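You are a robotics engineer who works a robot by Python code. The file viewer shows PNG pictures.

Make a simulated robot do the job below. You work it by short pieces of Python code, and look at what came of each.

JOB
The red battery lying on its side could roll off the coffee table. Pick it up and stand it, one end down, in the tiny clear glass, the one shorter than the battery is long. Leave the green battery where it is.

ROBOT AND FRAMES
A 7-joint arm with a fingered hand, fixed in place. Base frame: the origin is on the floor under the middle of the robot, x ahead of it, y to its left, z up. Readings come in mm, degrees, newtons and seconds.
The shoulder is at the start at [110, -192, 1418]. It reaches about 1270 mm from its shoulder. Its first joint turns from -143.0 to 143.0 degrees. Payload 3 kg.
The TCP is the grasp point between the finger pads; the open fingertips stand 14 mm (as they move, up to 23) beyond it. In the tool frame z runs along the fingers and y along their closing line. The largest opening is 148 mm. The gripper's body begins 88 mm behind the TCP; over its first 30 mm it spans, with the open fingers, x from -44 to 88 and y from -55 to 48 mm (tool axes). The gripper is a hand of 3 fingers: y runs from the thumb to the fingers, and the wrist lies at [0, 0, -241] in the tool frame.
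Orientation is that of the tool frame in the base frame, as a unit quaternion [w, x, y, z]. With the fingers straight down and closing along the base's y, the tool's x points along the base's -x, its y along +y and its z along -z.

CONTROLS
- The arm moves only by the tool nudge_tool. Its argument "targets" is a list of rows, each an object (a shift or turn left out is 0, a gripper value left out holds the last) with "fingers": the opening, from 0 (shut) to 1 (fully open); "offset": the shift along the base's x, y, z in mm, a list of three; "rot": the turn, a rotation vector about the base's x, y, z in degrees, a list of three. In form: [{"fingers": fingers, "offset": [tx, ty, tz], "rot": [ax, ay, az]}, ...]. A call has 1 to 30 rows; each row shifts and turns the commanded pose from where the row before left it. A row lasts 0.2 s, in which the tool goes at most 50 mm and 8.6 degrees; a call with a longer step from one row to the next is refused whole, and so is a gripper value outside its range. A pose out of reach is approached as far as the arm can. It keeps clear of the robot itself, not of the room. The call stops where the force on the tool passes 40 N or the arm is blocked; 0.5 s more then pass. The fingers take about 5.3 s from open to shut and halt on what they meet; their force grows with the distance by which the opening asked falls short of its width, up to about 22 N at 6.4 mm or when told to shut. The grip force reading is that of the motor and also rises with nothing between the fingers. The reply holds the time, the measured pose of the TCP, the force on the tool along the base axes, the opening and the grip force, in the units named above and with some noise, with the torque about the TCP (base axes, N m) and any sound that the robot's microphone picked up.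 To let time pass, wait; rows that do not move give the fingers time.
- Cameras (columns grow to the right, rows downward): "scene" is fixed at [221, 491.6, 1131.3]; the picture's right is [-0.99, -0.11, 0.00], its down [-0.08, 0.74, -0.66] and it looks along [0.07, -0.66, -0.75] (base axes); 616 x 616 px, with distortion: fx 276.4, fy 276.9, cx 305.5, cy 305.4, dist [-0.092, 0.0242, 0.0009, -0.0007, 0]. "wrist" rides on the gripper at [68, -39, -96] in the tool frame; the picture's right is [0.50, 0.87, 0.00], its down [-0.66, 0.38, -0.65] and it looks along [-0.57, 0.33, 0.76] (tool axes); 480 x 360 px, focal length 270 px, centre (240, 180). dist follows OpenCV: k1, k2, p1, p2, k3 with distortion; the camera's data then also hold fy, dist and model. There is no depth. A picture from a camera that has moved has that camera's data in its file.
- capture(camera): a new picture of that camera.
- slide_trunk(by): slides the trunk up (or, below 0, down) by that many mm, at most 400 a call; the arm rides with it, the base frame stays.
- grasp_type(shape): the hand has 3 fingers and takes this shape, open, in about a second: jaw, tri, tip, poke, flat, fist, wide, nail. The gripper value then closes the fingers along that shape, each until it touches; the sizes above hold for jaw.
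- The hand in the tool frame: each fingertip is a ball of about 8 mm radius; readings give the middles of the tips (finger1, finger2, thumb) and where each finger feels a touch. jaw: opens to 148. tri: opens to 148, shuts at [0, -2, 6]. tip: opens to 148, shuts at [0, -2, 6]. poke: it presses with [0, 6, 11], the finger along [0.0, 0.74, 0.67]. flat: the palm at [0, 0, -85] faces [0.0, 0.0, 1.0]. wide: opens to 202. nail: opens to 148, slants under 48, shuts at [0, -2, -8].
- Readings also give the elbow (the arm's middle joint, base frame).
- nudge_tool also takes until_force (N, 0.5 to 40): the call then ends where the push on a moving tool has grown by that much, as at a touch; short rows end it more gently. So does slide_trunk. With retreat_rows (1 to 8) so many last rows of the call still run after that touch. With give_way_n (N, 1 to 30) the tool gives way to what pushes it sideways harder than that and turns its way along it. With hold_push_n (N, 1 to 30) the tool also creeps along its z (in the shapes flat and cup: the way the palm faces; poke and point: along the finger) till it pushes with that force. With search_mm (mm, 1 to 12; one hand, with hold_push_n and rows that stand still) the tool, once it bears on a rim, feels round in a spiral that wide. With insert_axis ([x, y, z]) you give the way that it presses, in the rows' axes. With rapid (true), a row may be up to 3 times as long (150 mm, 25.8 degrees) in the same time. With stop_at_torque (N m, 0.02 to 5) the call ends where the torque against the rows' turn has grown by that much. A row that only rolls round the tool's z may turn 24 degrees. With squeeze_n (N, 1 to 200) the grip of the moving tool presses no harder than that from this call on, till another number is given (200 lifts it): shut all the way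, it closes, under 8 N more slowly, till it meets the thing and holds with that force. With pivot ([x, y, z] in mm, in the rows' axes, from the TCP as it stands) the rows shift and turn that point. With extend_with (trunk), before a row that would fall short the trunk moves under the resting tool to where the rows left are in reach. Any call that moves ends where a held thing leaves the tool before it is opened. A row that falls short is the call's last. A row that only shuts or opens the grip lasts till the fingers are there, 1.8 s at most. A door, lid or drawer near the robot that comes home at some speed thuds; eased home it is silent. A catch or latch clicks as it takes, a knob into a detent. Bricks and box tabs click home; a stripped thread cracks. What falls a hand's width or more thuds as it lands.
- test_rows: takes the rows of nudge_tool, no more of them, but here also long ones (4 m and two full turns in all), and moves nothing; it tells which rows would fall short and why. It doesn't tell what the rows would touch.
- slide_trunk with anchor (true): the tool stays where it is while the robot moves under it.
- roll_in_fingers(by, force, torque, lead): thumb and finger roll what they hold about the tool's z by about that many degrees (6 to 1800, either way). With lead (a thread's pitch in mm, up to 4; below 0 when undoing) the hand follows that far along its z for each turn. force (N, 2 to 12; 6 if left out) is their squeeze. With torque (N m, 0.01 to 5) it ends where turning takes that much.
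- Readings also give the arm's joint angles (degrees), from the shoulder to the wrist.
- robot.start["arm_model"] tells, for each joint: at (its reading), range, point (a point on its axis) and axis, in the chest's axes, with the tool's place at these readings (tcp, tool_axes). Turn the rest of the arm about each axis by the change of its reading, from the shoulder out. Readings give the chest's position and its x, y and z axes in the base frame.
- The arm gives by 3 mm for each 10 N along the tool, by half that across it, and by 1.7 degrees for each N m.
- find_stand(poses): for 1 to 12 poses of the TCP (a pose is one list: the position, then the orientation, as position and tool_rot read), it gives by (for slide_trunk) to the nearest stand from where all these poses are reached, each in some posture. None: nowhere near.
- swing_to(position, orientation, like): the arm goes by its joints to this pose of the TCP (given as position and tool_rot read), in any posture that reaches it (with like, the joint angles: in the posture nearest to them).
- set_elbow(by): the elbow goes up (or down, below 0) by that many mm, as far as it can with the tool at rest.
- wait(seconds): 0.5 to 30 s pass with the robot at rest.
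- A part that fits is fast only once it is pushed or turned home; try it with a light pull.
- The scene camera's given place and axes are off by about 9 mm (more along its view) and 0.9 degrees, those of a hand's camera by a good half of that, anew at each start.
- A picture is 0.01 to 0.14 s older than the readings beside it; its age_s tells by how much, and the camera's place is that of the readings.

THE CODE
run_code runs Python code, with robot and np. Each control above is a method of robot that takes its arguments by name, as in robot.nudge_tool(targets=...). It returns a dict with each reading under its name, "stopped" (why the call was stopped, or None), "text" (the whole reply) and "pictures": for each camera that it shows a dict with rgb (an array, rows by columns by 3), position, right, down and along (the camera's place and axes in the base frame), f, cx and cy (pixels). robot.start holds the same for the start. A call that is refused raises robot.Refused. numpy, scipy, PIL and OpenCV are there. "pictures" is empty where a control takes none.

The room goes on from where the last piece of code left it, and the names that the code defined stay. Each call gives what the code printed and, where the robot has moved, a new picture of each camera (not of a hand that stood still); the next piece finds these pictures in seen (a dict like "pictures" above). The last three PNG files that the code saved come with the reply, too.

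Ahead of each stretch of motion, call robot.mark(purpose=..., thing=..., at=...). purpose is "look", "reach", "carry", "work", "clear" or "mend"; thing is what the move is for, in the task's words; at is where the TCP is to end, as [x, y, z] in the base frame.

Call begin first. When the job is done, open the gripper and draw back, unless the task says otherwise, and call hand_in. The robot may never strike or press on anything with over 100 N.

Request:
begin()

```text
The code runs in /workdir/runs/start0.
t: 0.0
position: [418.3, -364.6, 684.0]
tool_rot: [0.0, 0.0, 1.0, 0.0]
force: [-0.1, 0.4, 0.2]
wrist_torque: [0.0, 0.0, -0.03]
opening: 147.8
grip_force: 0.0
shape: jaw
fingertips: [[71.0, 40.4, 6.1], [-71.1, 41.2, 5.6], [-0.8, -81.5, 6.7]]
joint angles: [36.6, -0.7, 29.8, 36.7, 70.3, -37.9, -74.5]
elbow: [166.4, -431.2, 948.1]
trunk travel left (down, up): [-536.0, 354.0]
chest position: [-0.1, -2.3, 1332.5]
chest axes: [[1.0, 0.0, -0.0005], [0.0, 1.0, 0.0019], [0.0005, -0.0019, 1.0]]
at 0 s; pictures: scene, wrist
```

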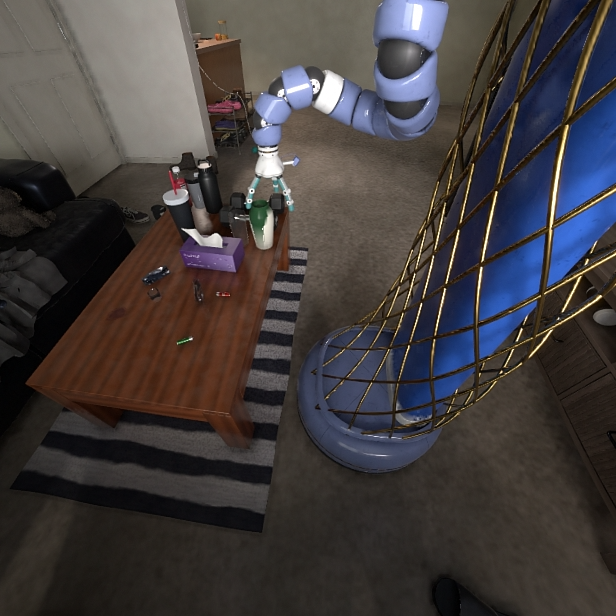

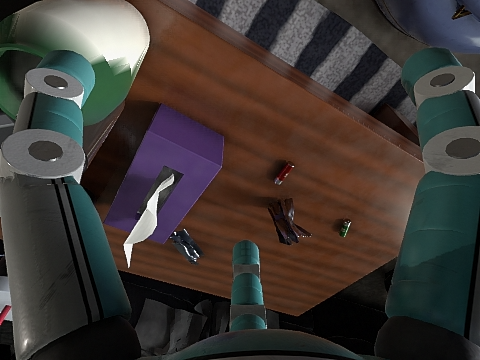

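```python
from PIL import Image
import cv2
print(robot.start.keys())
for k,v in robot.start.items():
    if k not in('pictures','text'): print(k,v)
P=robot.start['pictures']
for c in P:
    print(c,{k:v for k,v in P[c].items() if k!='rgb'})
def crop(img,x0,y0,x1,y1,s,name):
    im=Image.fromarray(np.asarray(img).astype('uint8')).crop((x0,y0,x1,y1)).resize((int((x1-x0)*s),int((y1-y0)*s)),Image.BICUBIC)
    im.save(name)
crop(P['scene']['rgb'],100,230,270,370,6,'a.png')
crop(P['scene']['rgb'],140,130,310,280,6,'b.png')
crop(P['wrist']['rgb'],150,130,380,290,5,'c.png')
```

```text
dict_keys(['stopped', 'text', 't', 'position', 'tool_rot', 'force', 'wrist_torque', 'opening', 'grip_force', 'shape', 'fingertips', 'joint angles', 'elbow', 'trunk travel left (down, up)', 'chest position', 'chest axes', 'pictures', 'arm_model'])
stopped None
t 0.0
position [418.3, -364.6, 684.0]
tool_rot [0.0, 0.0, 1.0, 0.0]
force [-0.1, 0.4, 0.2]
wrist_torque [0.0, 0.0, -0.03]
opening 147.8
grip_force 0.0
shape jaw
fingertips [[71.0, 40.4, 6.1], [-71.1, 41.2, 5.6], [-0.8, -81.5, 6.7]]
joint angles [36.6, -0.7, 29.8, 36.7, 70.3, -37.9, -74.5]
elbow [166.4, -431.2, 948.1]
trunk travel left (down, up) [-536.0, 354.0]
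chest position [-0.1, -2.3, 1332.5]
chest axes [[1.0, 0.0, -0.0005], [0.0, 1.0, 0.0019], [0.0005, -0.0019, 1.0]]
arm_model {'at': [36.62, -0.7, 29.83, 36.71, 70.32, -37.91, -74.53], 'range': [[-141.0, 141.0], [-24.0, 37.0], [-36.0, 36.0], [-17.0, 37.0], [-164.0, 164.0], [-39.0, 39.0], [-172.0, 172.0]], 'point': [[109.3, -189.4, 85.5], [107.1, -188.1, -158.6], [79.2, -216.9, -307.0], [165.0, -429.8, -383.9], [235.1, -410.3, -351.8], [416.4, -360.4, -406.8], [416.5, -360.6, -466.8]], 'axis': [[0.0005, -0.0019, -1.0], [-1.7896, -2.4078, 0.0037], [-1.6041, 1.1924, 0.0705], [-1.1053, -1.691, 3.4524], [0.882, 0.2452, 0.4025], [0.7993, -2.8915, 0.0102], [0.001, -0.0033, -1.0]], 'slides': [False, False, False, False, False, False, False], 'tcp': [416.6, -361.2, -647.5], 'tool_axes': [[-1.0, 0.0003, -0.001], [0.0003, 1.0, -0.0033], [0.001, -0.0033, -1.0]]}
scene {'position': array([ 221. ,  491.6, 1131.3]), 'right': array([-0.9941, -0.1089,  0.    ]), 'down': array([-0.0813,  0.7427, -0.6646]), 'along': array([ 0.0724, -0.6607, -0.7472]), 'f': 276.4, 'cx': 305.5, 'cy': 305.4, 'fy': 276.9, 'dist': array([-0.092 ,  0.0242,  0.0009, -0.0007,  0.    ]), 'model': 'radial', 'age_s': 0.026}
wrist {'position': array([ 347.8, -402.5,  780.3]), 'right': array([-5.00e-01,  8.66e-01, -3.00e-04]), 'down': array([0.6548, 0.3783, 0.6543]), 'along': array([ 0.5667,  0.327 , -0.7563]), 'f': 270.4, 'cx': 240.0, 'cy': 180.0, 'age_s': 0.028}
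at 0 s; pictures: a.png, b.png, c.png
```

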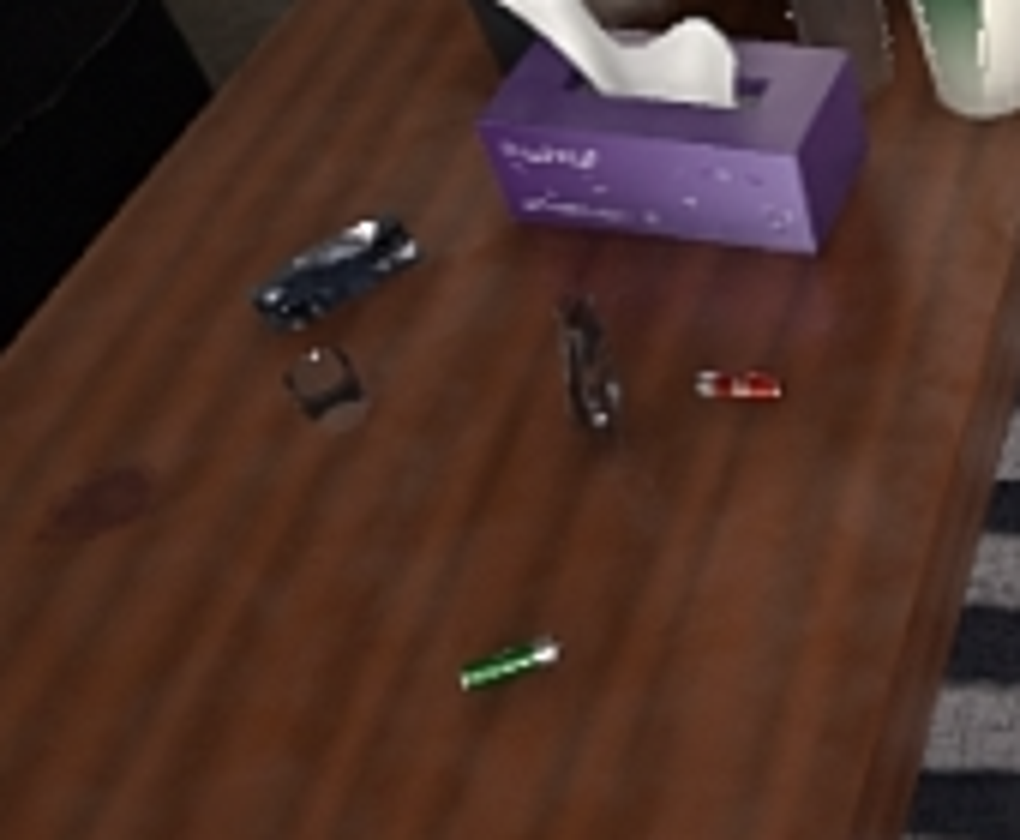

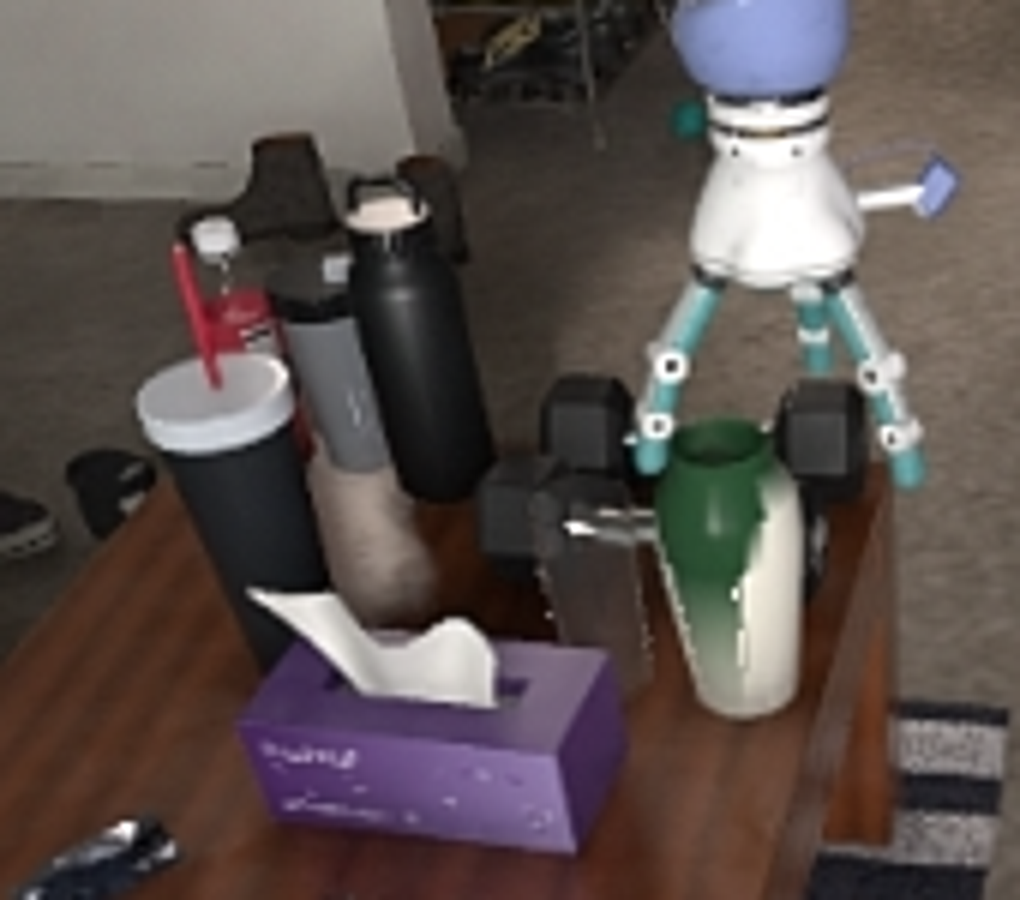

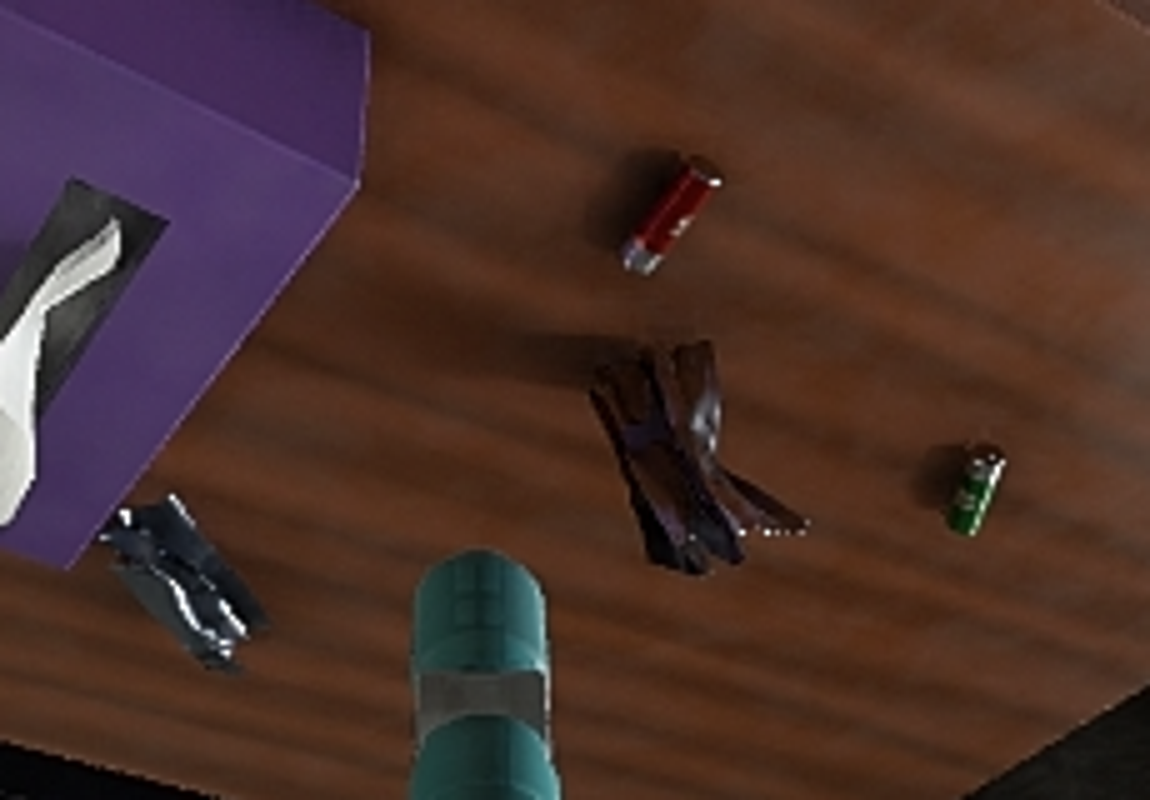

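```python
from scipy.spatial.transform import Rotation as Rot
def ray(cam,u,v):
    f=cam['f'];fy=cam.get('fy',f)
    if 'dist' in cam and cam['dist'] is not None:
        K=np.array([[f,0,cam['cx']],[0,fy,cam['cy']],[0,0,1]])
        p=cv2.undistortPoints(np.array([[[u,v]]],float),K,np.array(cam['dist'],float))[0,0]
    else: p=np.array([(u-cam['cx'])/f,(v-cam['cy'])/fy])
    d=p[0]*np.array(cam['right'])+p[1]*np.array(cam['down'])+np.array(cam['along'])
    return np.array(cam['position'],float),d/np.linalg.norm(d)
def proj(cam,X):
    X=np.atleast_2d(X)-np.array(cam['position'])
    c=np.c_[X@cam['right'],X@cam['down'],X@cam['along']]
    f=cam['f'];fy=cam.get('fy',f)
    K=np.array([[f,0,cam['cx']],[0,fy,cam['cy']],[0,0,1]])
    d=np.array(cam['dist'],float) if cam.get('dist') is not None else np.zeros(5)
    return cv2.projectPoints(c.astype(float),np.zeros(3),np.zeros(3),K,d)[0][:,0]
def tri(rays):
    A=np.zeros((3,3));b=np.zeros(3)
    for o,d in rays:
        M=np.eye(3)-np.outer(d,d);A+=M;b+=M@o
    X=np.linalg.solve(A,b)
    return X,[np.linalg.norm(np.cross(X-o,d)) for o,d in rays]
def onz(cam,u,v,z):
    o,d=ray(cam,u,v);return o+d*(z-o[2])/d[2]
S0=P['scene'];W0=P['wrist']
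def sa(x,y): return (100+x/6-.5,230+y/6-.5)
def wc(x,y): return (150+x/5-.5,130+y/5-.5)
for n,s,w in [('red',(740,385),(671,215)),('red+',(698,384),(638,265)),('red-',(780,386),(703,168)),('green',(510,665),(977,492)),('tbox top corner',(802,155),(358,183)),('tbox bot',(813,252),(368,35)),('wrap2',(335,275),(185,580))]:
    print(n,tri([ray(S0,*sa(*s)),ray(W0,*wc(*w))]))
for z in (400,420,440,460):
    print(z,onz(S0,*sa(335,408),z),onz(S0,*sa(318,368),z))
ims=[robot.capture(camera='scene')['pictures']['scene']['rgb'].astype(float) for i in range(8)]
Sav=np.mean(ims,0)
crop(np.clip(Sav*1.8,0,255),135,260,240,320,10,'a.png')
```

```text
red (array([ 591.11300003, -174.98791879,  398.90843608]), [np.float64(11.129844021217714), np.float64(11.129844021217885)])
red+ (array([ 617.01015641, -171.73466605,  399.72236522]), [np.float64(11.220319409097378), np.float64(11.220319409097378)])
red- (array([ 567.02418247, -177.95312068,  398.54745937]), [np.float64(10.396090917221875), np.float64(10.396090917221978)])
green (array([653.70343952,  40.17988532, 397.12165373]), [np.float64(10.810698443800796), np.float64(10.810698443800813)])
tbox top corner (array([ 577.79674586, -306.30448327,  475.2062124 ]), [np.float64(8.655146814801299), np.float64(8.655146814801283)])
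tbox bot (array([ 583.00094655, -306.15712908,  392.53623648]), [np.float64(11.717928436418392), np.float64(11.717928436418442)])
wrap2 (array([ 898.61177603, -241.98825748,  396.41080313]), [np.float64(12.836612151917201), np.float64(12.836612151917281)])
400 [ 853.09161845 -133.57151015  400.        ] [ 881.23882015 -165.73397801  400.        ]
420 [ 835.80482456 -116.47397124  420.        ] [ 863.18224091 -147.756842    420.        ]
440 [818.51803068 -99.37643233 440.        ] [ 845.12566166 -129.779706    440.        ]
460 [801.23123679 -82.27889343 460.        ] [ 827.06908241 -111.80256999  460.        ]
at 0 s; pictures: a.png
```

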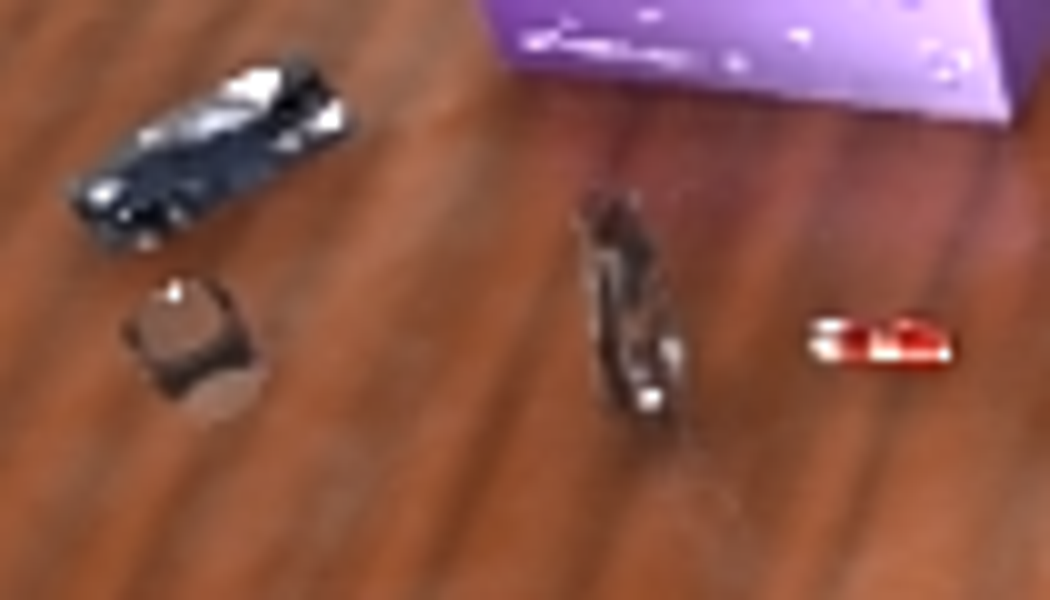

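```python
def avg(camn,n=8):
    ps=[robot.capture(camera=camn)['pictures'][camn] for i in range(n)]
    c=dict(ps[-1]); c['rgb']=np.mean([p['rgb'].astype(float) for p in ps],0)
    for k in ('position','right','down','along'): c[k]=np.mean([p[k] for p in ps],0)
    return c
W0a=avg('wrist'); S0a=avg('scene')
print({k:v for k,v in W0a.items() if k!='rgb'})
def gam(im,g=0.6): return np.clip(255*(im/255)**g,0,255)
crop(gam(W0a['rgb']),240,145,340,255,10,'a.png')
crop(gam(W0a['rgb']),0,0,480,360,2.5,'b.png')
crop(gam(S0a['rgb']),230,120,320,220,10,'c.png')
for p in [(590,390),(708,342),(655,565),(740,560),(808,528)]: print('w',onz(W0,*wc(*p),395).round())
for p in [(572,297),(602,432),(618,385),(563,340)]: print('s',onz(S0,*sa(*p),395).round())
print(proj(W0,[855,-135,400]))
```

```text
{'position': array([ 347.8, -402.5,  780.3]), 'right': array([-5.00e-01,  8.66e-01, -3.00e-04]), 'down': array([0.6548, 0.3783, 0.6543]), 'along': array([ 0.5667,  0.327 , -0.7563]), 'f': 270.4, 'cx': 240.0, 'cy': 180.0, 'age_s': 0.028}
w [ 673. -149.  395.]
w [ 626. -124.  395.]
w [757. -56. 395.]
w [734. -24. 395.]
w [699. -12. 395.]
s [ 743. -251.  395.]
s [ 679. -137.  395.]
s [ 683. -176.  395.]
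s [ 734. -211.  395.]
[[231.09001129 255.29280459]]
at 0 s; pictures: a.png, b.png, c.png
```

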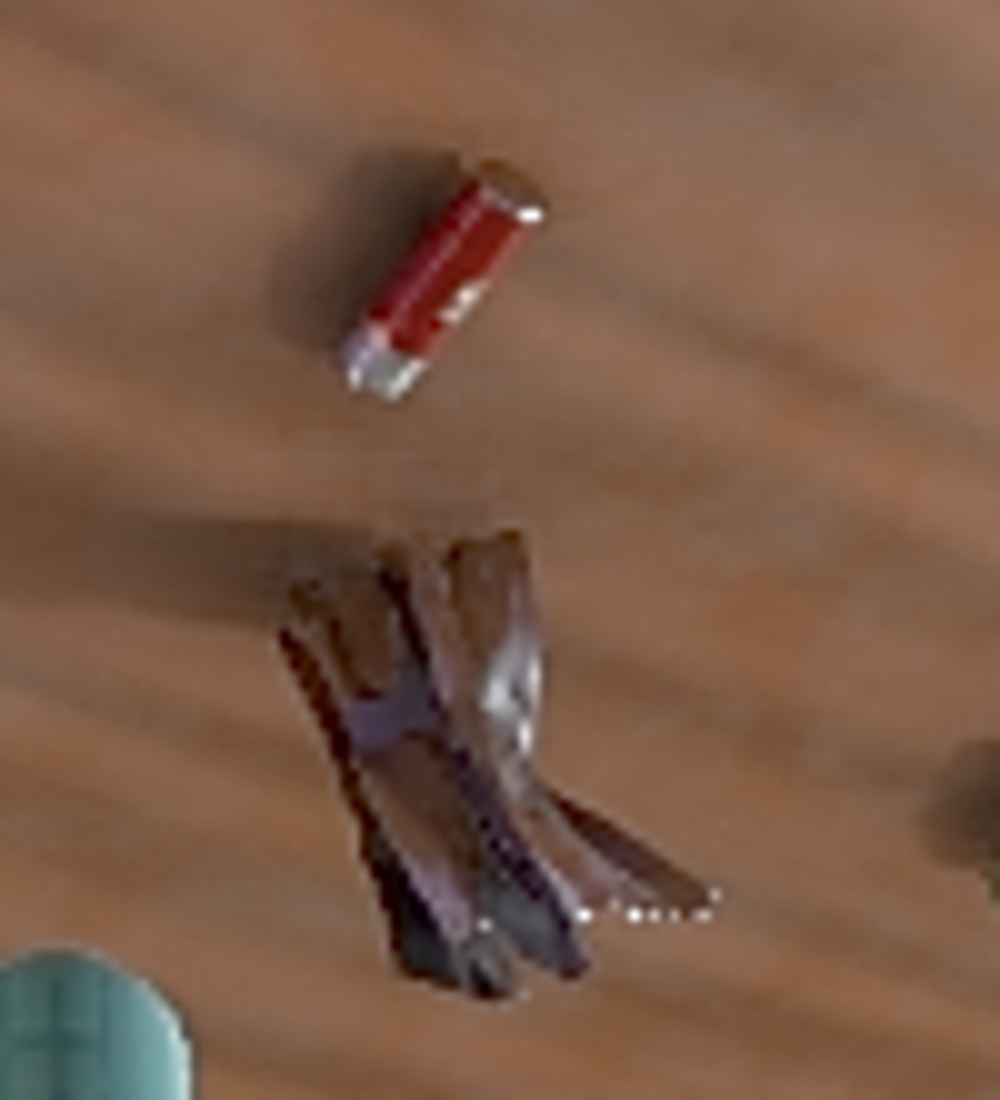

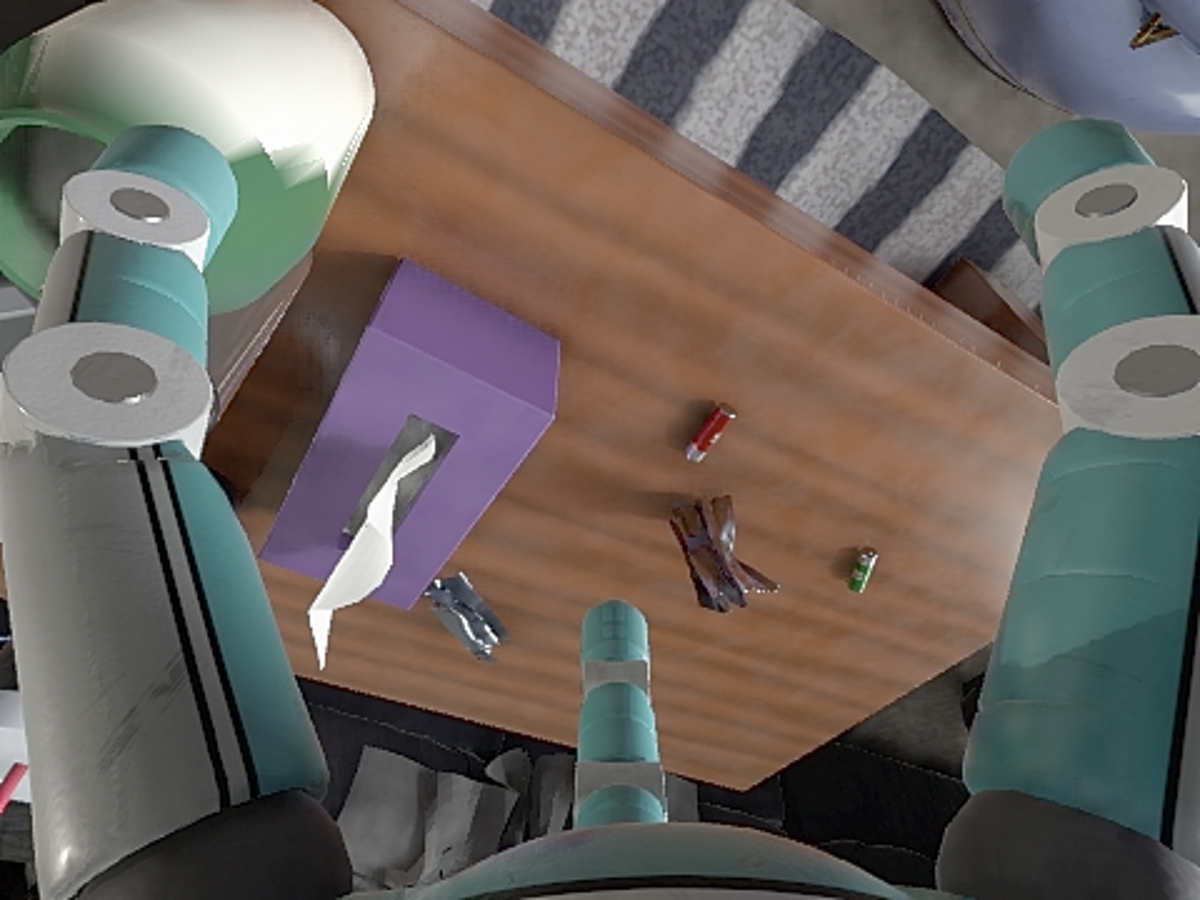

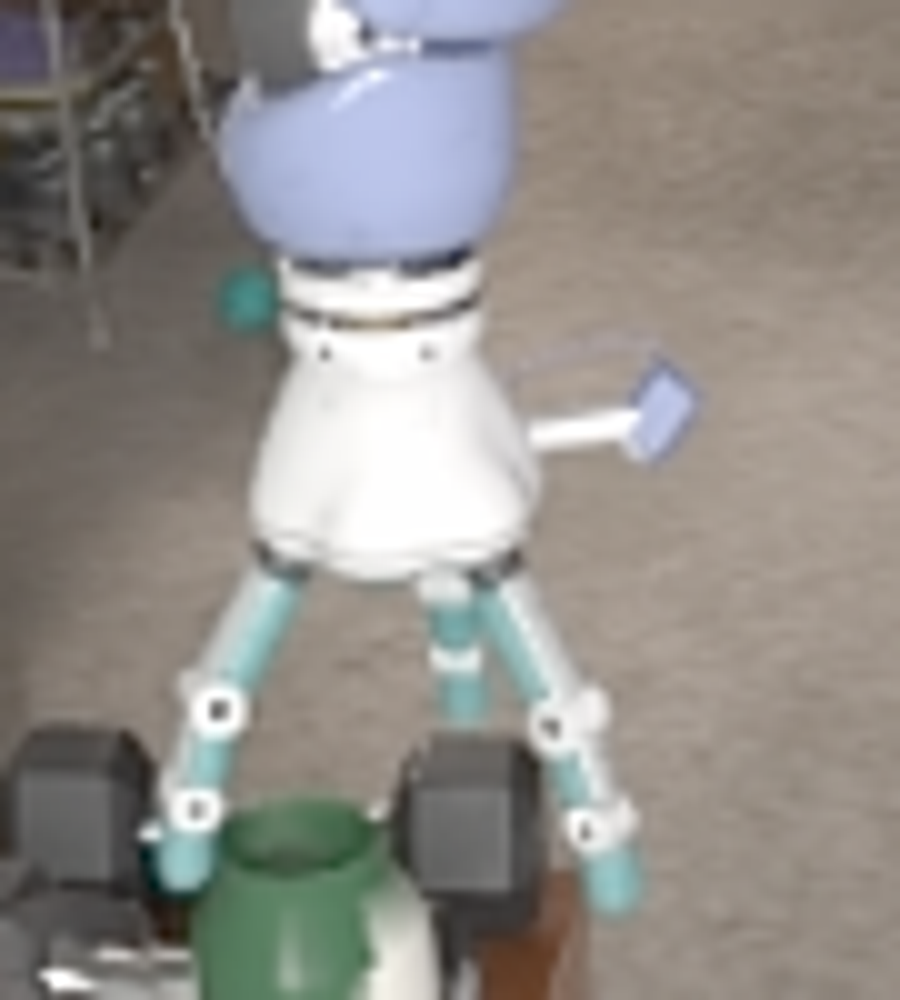

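```python
def q2R(q): return Rot.from_quat([q[1],q[2],q[3],q[0]]).as_matrix()
def R2q(R):
    q=Rot.from_matrix(R).as_quat(); return [float(q[3]),float(q[0]),float(q[1]),float(q[2])]
def unit(v): v=np.array(v,float); return v/np.linalg.norm(v)
FD={'f1':np.array([.866,.5,0]),'f2':np.array([-.866,.5,0]),'th':np.array([0,-1.,0])}
def frame(zw,tw,third):
    t=unit(FD[third]);z=np.array([0,0,1.])
    A=np.c_[t,np.cross(z,t),z]; zw=unit(zw); tw=unit(tw-zw*(tw@zw))
    return np.c_[tw,np.cross(zw,tw),zw]@A.T
UP=np.array([0,0,1.])
def Rpick(az,th,third):
    a=np.array([np.cos(np.radians(az)),np.sin(np.radians(az)),0]);t=np.radians(th)
    return frame(a*np.sin(t)-UP*np.cos(t),UP,third)
def Rplace(az,th,third):
    # az: direction toward which the hand leans
    h=np.array([np.cos(np.radians(az)),np.sin(np.radians(az)),0]);t=np.radians(th)
    return frame(-UP*np.sin(t)-h*np.cos(t),h,third)
p0=np.array(robot.start['position']);R0=q2R(robot.start['tool_rot'])
def row(pa,Ra,pb,Rb): return {'offset':[float(x) for x in (np.array(pb)-pa)],'rot':[float(x) for x in Rot.from_matrix(Rb@Ra.T).as_rotvec(degrees=True)]}
for third in ('th','f1'):
    Rg=Rpick(7,60,third); pg=np.array([572,-177,412.])
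    r=robot.test_rows(targets=[row(p0,R0,pg+[-30,0,60],Rg),row(pg+[-30,0,60],Rg,pg,Rg)])
    print(third,np.linalg.norm(row(p0,R0,pg,Rg)['rot']),r)
    for az in (0,-45,-90,-135,180,135,90,45):
        Rp=Rplace(az,60,third); pp=np.array([855,-135,440.])
        try:
            r=robot.find_stand(poses=[list(map(float,pg))+R2q(Rg),list(map(float,pp))+R2q(Rp)])
            print(az,round(np.linalg.norm(row(pg,Rg,pp,Rp)['rot'])),r.get('text'))
        except Exception as e: print(az,e)
```

```text
th 109.96231498053402 {'stopped': None, 'text': 'would fall short: row 1 (row 1: joint 3, 4 at its end (1 is at the shoulder); short by 290.0 mm and 104.0 degrees; another posture of the arm reaches the last pose; with extend_with the robot looks for a place from which the rows are in reach)\nfingertips at the last pose, as now bent (base frame): [[564.0, -248.0, 374.0], [547.0, -107.0, 374.0], [616.0, -170.0, 480.0]]', 'would fall short': 'row 1 (row 1: joint 3, 4 at its end (1 is at the shoulder); short by 290.0 mm and 104.0 degrees; another posture of the arm reaches the last pose; with extend_with the robot looks for a place from which the rows are in reach)', 'fingertips at the last pose, as now bent (base frame)': [[564.0, -248.0, 374.0], [547.0, -107.0, 374.0], [616.0, -170.0, 480.0]], 'pictures': {}}
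0 90 by: None
-45 101 by: None
-90 124 by: -300.0
-135 153 by: -300.0
180 175 by: -300.0
135 144 by: -300.0
90 116 by: -300.0
45 96 by: None
f1 148.09991451693529 {'stopped': None, 'text': "would fall short: row 1, 2 (row 1: the arm would meet the robot's body; short by 118.0 mm and 56.0 degrees; another posture of the arm reaches the last pose; with extend_with the robot looks for a place from which the rows are in reach)\nfingertips at the last pose, as now bent (base frame): [[617.0, -170.0, 480.0], [564.0, -248.0, 374.0], [547.0, -107.0, 374.0]]", 'would fall short': "row 1, 2 (row 1: the arm would meet the robot's body; short by 118.0 mm and 56.0 degrees; another posture of the arm reaches the last pose; with extend_with the robot looks for a place from which the rows are in reach)", 'fingertips at the last pose, as now bent (base frame)': [[617.0, -170.0, 480.0], [564.0, -248.0, 374.0], [547.0, -107.0, 374.0]], 'pictures': {}}
0 90 by: None
-45 101 by: None
-90 124 by: -300.0
-135 153 by: -300.0
180 175 by: -300.0
135 144 by: -300.0
90 116 by: -300.0
45 96 by: None
at 0 s; pictures: scene, wrist
```

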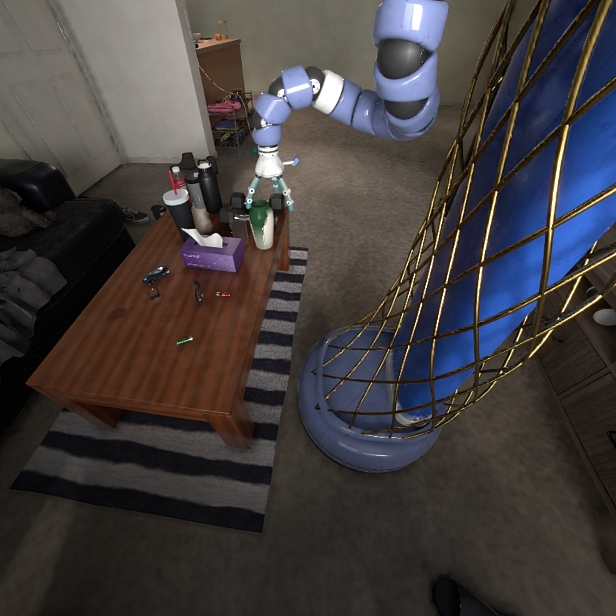

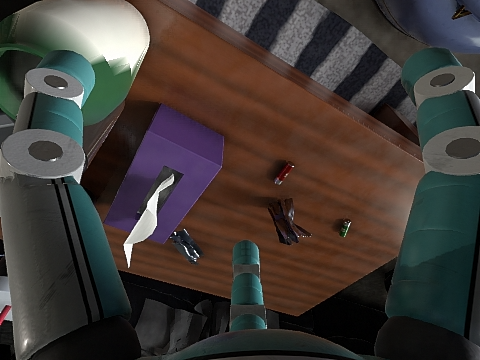

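```python
from scipy.optimize import least_squares
AM=robot.start['arm_model']; q0=np.array(AM['at']); RNG=np.array(AM['range'])
PT=np.array(AM['point']);AX=np.array(AM['axis']); NH=np.round(np.linalg.norm(AX,axis=1)).astype(int); AXu=AX/np.linalg.norm(AX,axis=1)[:,None]
def rv(a,deg): return Rot.from_rotvec(np.array(a)*np.radians(deg)).as_matrix()
L=79.5
H=[];d=AXu[0].copy()
for j in range(7):
    dirs=[]
    for k in range(NH[j]):
        d=rv(AXu[j],q0[j])@d; dirs.append(d.copy())
    pts=[PT[j]]
    for k in range(NH[j]-2,-1,-1): pts.insert(0,pts[0]-L*dirs[k])
    for p in pts: H.append((j,p,AXu[j]))
print(d,[round(np.linalg.norm(H[i+1][1]-H[i][1]),1) for i in range(len(H)-1)])
CH=np.array(robot.start['chest position']);CA=np.array(robot.start['chest axes']).T
def rodr(a,deg):
    t=np.radians(deg);K=np.array([[0,-a[2],a[1]],[a[2],0,-a[0]],[-a[1],a[0],0]]);return np.eye(3)+np.sin(t)*K+(1-np.cos(t))*K@K
def fk(q,dz=0,pts=False):
    R=np.eye(3);t=np.zeros(3);ps=[]
    for j,p,a in H:
        ps.append(R@p+t)
        Rj=rodr(a,q[j]-q0[j]); t=t+R@(p-Rj@p); R=R@Rj
    p=R@np.array(AM['tcp'])+t; Rt=R@np.array(AM['tool_axes']).T
    f=lambda x:CA@x+CH+[0,0,dz]
    if pts: return f(p),CA@Rt,np.array([f(x) for x in ps])
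    return f(p),CA@Rt
print(fk(q0))
MID=RNG.mean(1);HW=(RNG[:,1]-RNG[:,0])/2
def ik(p,R,qi,dz=0,wm=1.0,wn=0.0):
    def res(q):
        pp,RR=fk(q,dz)
        return np.r_[(pp-p),Rot.from_matrix(RR@R.T).as_rotvec(degrees=True)*4,wm*((q-MID)/HW)**3*3,wn*(q-qi)*NH/50]
    s=least_squares(res,np.clip(qi,RNG[:,0]+.01,RNG[:,1]-.01),bounds=(RNG[:,0],RNG[:,1]),max_nfev=60)
    return s.x,np.linalg.norm(s.fun[:6])
rs=np.random.RandomState(0)
def allik(p,R,dz,n=14):
    out=[]
    for i in range(n):
        q,e=ik(p,R,q0 if i==0 else MID+HW*rs.uniform(-.8,.8,7),dz)
        if e<1.5 and not any(np.abs((q-o)*NH).max()<15 for o in out): out.append(q)
    return out
np.set_printoptions(suppress=True,precision=1,linewidth=160)
pg=np.array([572,-177,412.])
for dz in (-100,-250):
  for third in ('th',):
    for q in allik(pg,Rpick(7,60,third),dz,24): print(dz,third,q,fk(q,dz,True)[2][8])
```

```text
[ 0.00102766 -0.00312203 -0.9999946 ] [np.float64(85.1), np.float64(79.5), np.float64(79.5), np.float64(79.6), np.float64(79.5), np.float64(79.6), np.float64(79.5), np.float64(79.5), np.float64(79.5), np.float64(79.5), np.float64(67.8), np.float64(79.5), np.float64(79.5), np.float64(60.0)]
(array([ 416.17625, -362.26975,  684.10542]), array([[-1.00000050e+00,  2.98350000e-04,  5.00000000e-04],
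       [ 3.01900000e-04,  1.00000627e+00, -1.40000000e-03],
       [-4.99430000e-04, -1.40015000e-03, -1.00000677e+00]]))
-100 th [-40.3  -9.5  14.5  22.7 -49.2  -9.8 -85.3] [  91.9 -365.2  739.3]
-100 th [ 38.2  -8.7 -10.8  23.1  49.7 -13.8  87.1] [ 78.7 -50.9 724.4]
-100 th [-33.2  -8.9  12.6  22.7 130.9   7.9  86.8] [  72.3 -343.3  729.8]
-100 th [  19.    -7.6   -4.6   23.1 -126.2    8.5  -74.3] [  37.  -125.2  707. ]
-250 th [ -13.3  -11.    23.6   31.6   -9.3  -12.9 -122.2] [  48.8 -376.7  636.8]
-250 th [  14.9  -10.6  -11.6   32.  -156.7   16.1  -51.8] [ 19.1 -76.8 594.3]
-250 th [ 19.9 -11.  -18.9  32.   22.4 -18.3 112.4] [ 50.2 -24.9 618.4]
at 0 s; pictures: none, as the robot has not moved
```

```python
def sb(x,y): return (140+x/6-.5,130+y/6-.5)
def standing(cam,b,t,z0=395):
    B=onz(cam,*b,z0); X,_=tri([(B,UP),ray(cam,*t)]); return B,X[2]
print('vase',standing(S0,sb(747,680),sb(718,445)))
print('tall glass',standing(S0,sb(610,670),sb(575,500)))
print('tumbler',standing(S0,sb(295,650),sb(215,395)))
print('tissue tip',tri([ray(S0,*sb(250,592)),ray(W0,322/2.5,668/2.5)]))
print('tissue2',tri([ray(S0,*sb(465,620)),ray(W0,432/2.5,438/2.5)]))
print('box far corner',tri([ray(S0,*sa(480,127)),ray(W0,411/2.5,609/2.5)]))
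print('fig top',tri([ray(S0,*sa(572,297)),ray(W0,*wc(700,572))]),tri([ray(S0,*sa(602,432)),ray(W0,*wc(700,342))]))
print('table corners',onz(S0,27,384,395),onz(S0,232,415,395),onz(S0,289,209,395),tri([ray(S0,27,384),ray(W0,745/2.5,790/2.5)]))
pp=np.array([855,-135,440.])
for dz in (-150,-220,-300):
    qg,e=ik(pg,Rpick(7,60,'th'),np.array([-13,-11,23,31,-9,-13,-122.]),dz); print('dz',dz,qg,e,fk(qg,dz,True)[2][8])
    for az in (-60,-90,-120,-150,180,135,90):
        q,e=ik(pp,Rplace(az,60,'th'),qg,dz); print('   ',az,q,round(e,1),fk(q,dz,True)[2][8])
```

```text
vase (array([ 519. , -513.2,  395. ]), np.float64(585.6343710573772))
tall glass (array([ 625.7, -515.8,  395. ]), np.float64(538.2019956589234))
tumbler (array([ 881.9, -520.4,  395. ]), np.float64(604.840043526453))
tissue tip (array([ 793.3, -363.1,  543.7]), [np.float64(9.307262081476411), np.float64(9.307262081476715)])
tissue2 (array([ 630.5, -365.4,  513.1]), [np.float64(34.8000500655045), np.float64(34.80005006550452)])
box far corner (array([ 801.7, -313.7,  473.5]), [np.float64(9.149003774339072), np.float64(9.149003774339198)])
fig top (array([ 653. , -132.7,  503.6]), [np.float64(10.875296729452089), np.float64(10.87529672945197)]) (array([ 651.4, -122. ,  398.8]), [np.float64(21.175189901617944), np.float64(21.175189901617784)])
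table corners [1096.8  247.8  395. ] [445.1 251.1 395. ] [ 452.1 -823.1  395. ] (array([1088.3,  250.4,  389.8]), [np.float64(9.655831544300295), np.float64(9.655831544300346)])
dz -150 [-34.6 -10.7  17.8  25.8 -35.  -11.1 -97.1] 0.014967535916116898 [  82.7 -381.8  708.9]
    -60 [   4.3   21.9    1.     0.6   24.4  -25.7 -131.7] 52.1 [ 554.9 -235.   889.5]
    -90 [   6.3   21.3    1.2    0.3   32.2  -23.4 -110.4] 14.1 [ 544.9 -251.5  875.2]
    -120 [-10.1  13.8  11.3   9.9  45.7 -24.3 -73.3] 0.0 [ 455.1 -236.8  782.3]
    -150 [-14.9   9.5  12.2  15.2  35.6 -21.6 -29.7] 0.0 [ 393.8 -229.2  739.6]
    180 [ -47.7    6.8   26.3   12.2 -141.2   18.3 -160.5] 0.0 [ 388.7 -208.1  771.3]
    135 [ -63.2   12.4   27.3    4.6 -164.    19.5 -115. ] 13.1 [422.1 -82.3 814.6]
    90 [-141.   -16.6   30.2   -0.1  -62.6   24.3  -57.5] 73.8 [ 474.3 -169.1  867.7]
dz -220 [ -20.7  -11.1   22.2   29.9  -17.1  -12.4 -114.1] 0.03645448491898388 [  60.4 -383.1  660.5]
    -60 [   4.6   23.5    1.1    0.7   24.2  -28.7 -129.9] 32.0 [ 572.3 -239.6  855.2]
    -90 [ -12.1   23.3   13.1   -0.8   38.7  -26.4 -114.3] 0.0 [ 561.6 -221.   853.3]
    -120 [-16.5  12.6  17.4  13.1  53.9 -27.3 -64.6] 0.0 [ 443.5 -253.2  724. ]
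    -150 [-17.9   8.8  16.9  18.2  41.7 -24.7 -22.1] 0.0 [ 392.5 -252.6  687.6]
    180 [ -40.2    6.4   27.1   17.  -141.5   22.6 -155.8] 0.0 [ 387.6 -239.5  713.7]
    135 [-137.4  -13.2   33.4   -3.   -75.4   23.7 -104.4] 0.0 [ 445.7 -144.3  787. ]
    90 [-141.   -24.    35.6   11.4  100.3  -19.2 -172. ] 155.4 [ 497.3 -165.2  874.9]
dz -300 [  -0.7  -10.6   25.    34.4    3.5  -14.2 -135.7] 0.0814050605490243 [  31.1 -359.6  593.5]
    -60 [   4.8   25.4    1.2    0.8   24.2  -31.7 -127.9] 13.4 [ 588.9 -243.7  818.5]
    -90 [ -24.1   19.9   22.     5.8   49.7  -32.7 -103.4] 0.0 [ 525.6 -218.5  754.2]
    -120 [-16.1  12.4  20.   16.3  58.2 -30.3 -56.1] 0.0 [ 443.6 -273.   663.4]
    -150 [-16.8   9.1  19.8  21.1  46.4 -28.  -15.8] 0.0 [ 401.2 -273.2  632.9]
    180 [ -32.6    7.2   27.5   21.  -140.3   27.  -153.6] 0.0 [ 395.8 -259.   652.9]
    135 [-130.6  -24.    36.    14.7   49.3  -15.6 -172. ] 185.2 [ 487.6 -231.6  784.2]
    90 [-141.   -24.    36.    10.1  100.9  -21.  -172. ] 180.9 [ 498.4 -162.4  800.5]
at 0 s; pictures: none, as the robot has not moved
```

```python
def slerp(Ra,Rb,s): return Rot.from_rotvec(Rot.from_matrix(Rb@Ra.T).as_rotvec()*s).as_matrix()@Ra
def rows_from(poses,fing=None):
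    rs_=[row(*poses[i],*poses[i+1]) for i in range(len(poses)-1)]
    if fing is not None:
        for r,f in zip(rs_,np.broadcast_to(fing,len(rs_))): r['fingers']=float(f)
    return rs_
def sm(s): s=np.clip(s,0,1); return s*s*(3-2*s)
Rg=Rpick(7,60,'th')
p1=np.array([545,-180,462.])
N=22
ss=np.linspace(0,1,N+1)
def ease(s): return 0.5*s+0.5*sm(s)
poses=[]
for s in ss:
    e=ease(s)
    p=p0+(p1-p0)*e+np.array([22,0,0])*np.sin(np.pi*e)
    poses.append((p,slerp(R0,Rg,sm(s)**1.1)))
sh=np.array([110,-192,1418.])
print([round(np.linalg.norm(p-241*R[:,2]-sh)) for p,R in poses])
rws=rows_from(poses)
print(max(np.linalg.norm(r['rot']) for r in rws),max(np.linalg.norm(r['offset']) for r in rws))
print(robot.test_rows(targets=rws+[row(p1,Rg,pg-[0,0,10],Rg)])['text'])
print(ik(pg,Rg,np.array([-13,-11,23,31,-9,-13,-122.]),0))
# carry test
Rp=Rplace(-130,60,'th')
pl=pg+[0,0,110]; pc=np.array([855,-135,570.])
print(robot.test_rows(targets=rws+[row(p1,Rg,pg,Rg),row(pg,Rg,pl,Rg),row(pl,Rg,pc,Rp)])['text'])
```

```text
[607, 612, 617, 623, 628, 634, 641, 649, 658, 669, 682, 697, 713, 731, 750, 769, 788, 806, 822, 837, 850, 859, 866]
7.723862422460841 18.14170333416556
every row is in reach
fingertips at the last pose, as now bent (base frame): [[564.0, -248.0, 364.0], [547.0, -107.0, 364.0], [616.0, -170.0, 470.0]]
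(array([-58.8,  -6.9,  11.2,  14.9, -79. , -10.7, -46. ]), np.float64(0.0037808787513863833))
every row is in reach
fingertips at the last pose, as now bent (base frame): [[824.0, -58.0, 586.0], [933.0, -149.0, 586.0], [810.0, -185.0, 524.0]]
at 0 s; pictures: scene, wrist
```

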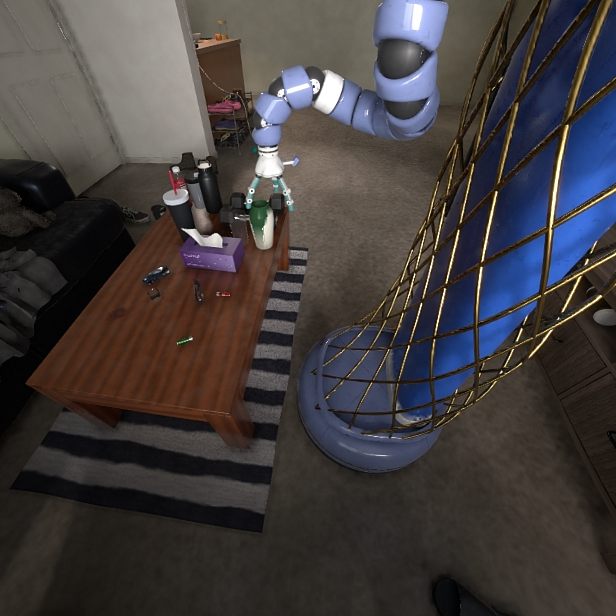

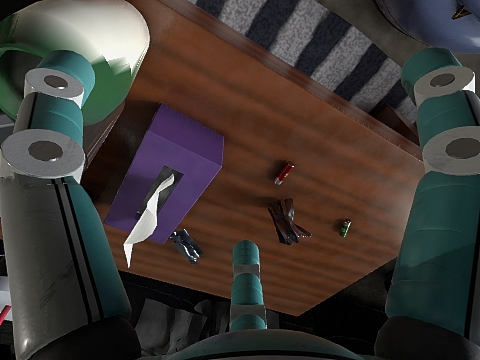

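```python
fing=np.interp(np.arange(1,N+1),[0,N],[1,40/148])
rws=rows_from(poses,fing)
LOG=[{'r':robot.start,'W':W0a,'S':S0a}]
def snap(r=None,n=6):
    W=avg('wrist',n);S=avg('scene',n)
    rr=robot.capture(camera='wrist')
    LOG.append({'r':r,'rc':rr,'W':W,'S':S}); return W,S
robot.mark(purpose='reach',thing='red battery',at=[572,-177,412])
r=robot.nudge_tool(targets=rws[:11]); print(r['text'])
cmd=poses[11]
W,S=snap(r)
print(LOG[-1]['rc']['text'])
crop(gam(W['rgb']),0,0,480,360,2.5,'a.png')
print(fk(np.array(r['joint angles'])))
```

```text
t: 2.8
position: [504.0, -270.8, 573.6]
tool_rot: [0.199, -0.343, 0.901, -0.174]
force: [0.5, 0.0, 0.5]
wrist_torque: [-0.02, 0.03, -0.02]
opening: 87.6
grip_force: 0.1
shape: jaw
fingertips: [[41.9, 24.4, 6.3], [-42.5, 24.0, 5.9], [-0.5, -53.0, 5.4]]
joint angles: [-7.9, -9.2, 29.1, 32.5, 20.8, -24.4, -85.6]
elbow: [157.1, -369.6, 876.1]
joints allow a turn about the tool's z of: [50.0, -100.0]
trunk travel left (down, up): [-536.0, 354.0]
chest position: [0.3, -2.6, 1331.8]
chest axes: [[1.0, -0.0001, -0.0003], [0.0001, 1.0, 0.0017], [0.0003, -0.0017, 1.0]]
taken
(array([ 503.1, -271.1,  574.2]), array([[-0.7, -0.5,  0.5],
       [-0.7,  0.7, -0.2],
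       [-0.2, -0.5, -0.9]]))
at 3 s; pictures: scene, wrist, a.png
```

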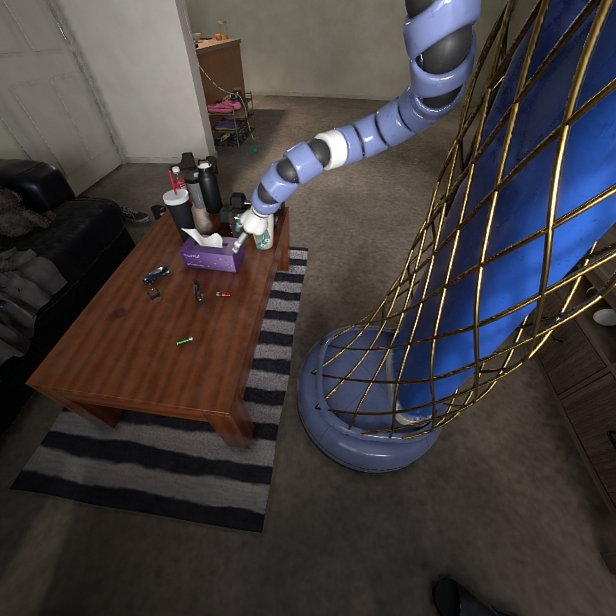

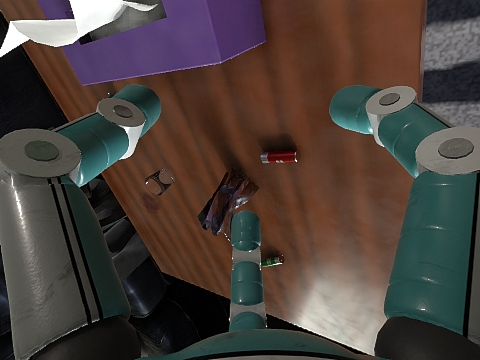

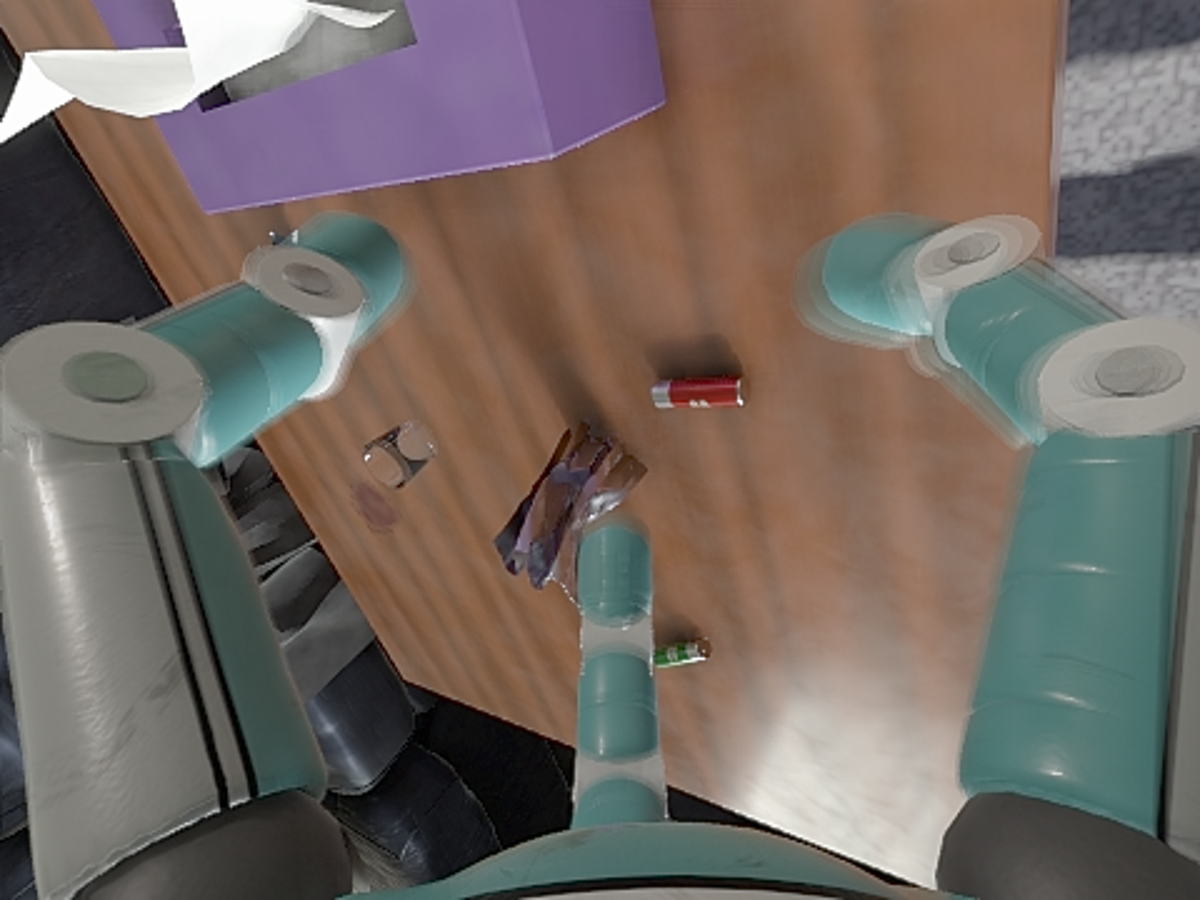

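```python
W=avg('wrist',8);S=avg('scene',6);LOG[-1]['W']=W;LOG[-1]['S']=S
W1=W
np.set_printoptions(precision=2)
print({k:v for k,v in W.items() if k!='rgb'})
crop(gam(W['rgb']),130,150,200,220,14,'a.png')
crop(gam(W['rgb']),245,130,315,185,14,'b.png')
crop(gam(W['rgb']),0,0,480,360,2.5,'c.png')
for Lg in LOG:
    Rr=q2R(Lg['r']['tool_rot']);c=Lg['W']
    print(Rr.T@(c['position']-np.array(Lg['r']['position'])),(Rr.T@np.c_[c['right'],c['down'],c['along']]).T.round(4).tolist())
```

```text
{'position': array([ 432.1, -329.2,  658.1]), 'right': array([-0.82,  0.27, -0.51]), 'down': array([-0.07,  0.83,  0.55]), 'along': array([ 0.57,  0.48, -0.66]), 'f': 270.4, 'cx': 240.0, 'cy': 180.0, 'age_s': 0.035}
[ 70.5 -37.9 -96.3] [[0.5, 0.866, 0.0003], [-0.6548, 0.3783, -0.6543], [-0.5667, 0.327, 0.7563]]
[ 69.21 -39.68 -96.73] [[0.4978, 0.8673, 0.0025], [-0.6568, 0.3787, -0.6521], [-0.5665, 0.323, 0.7582]]
at 3 s; pictures: a.png, b.png, c.png
```

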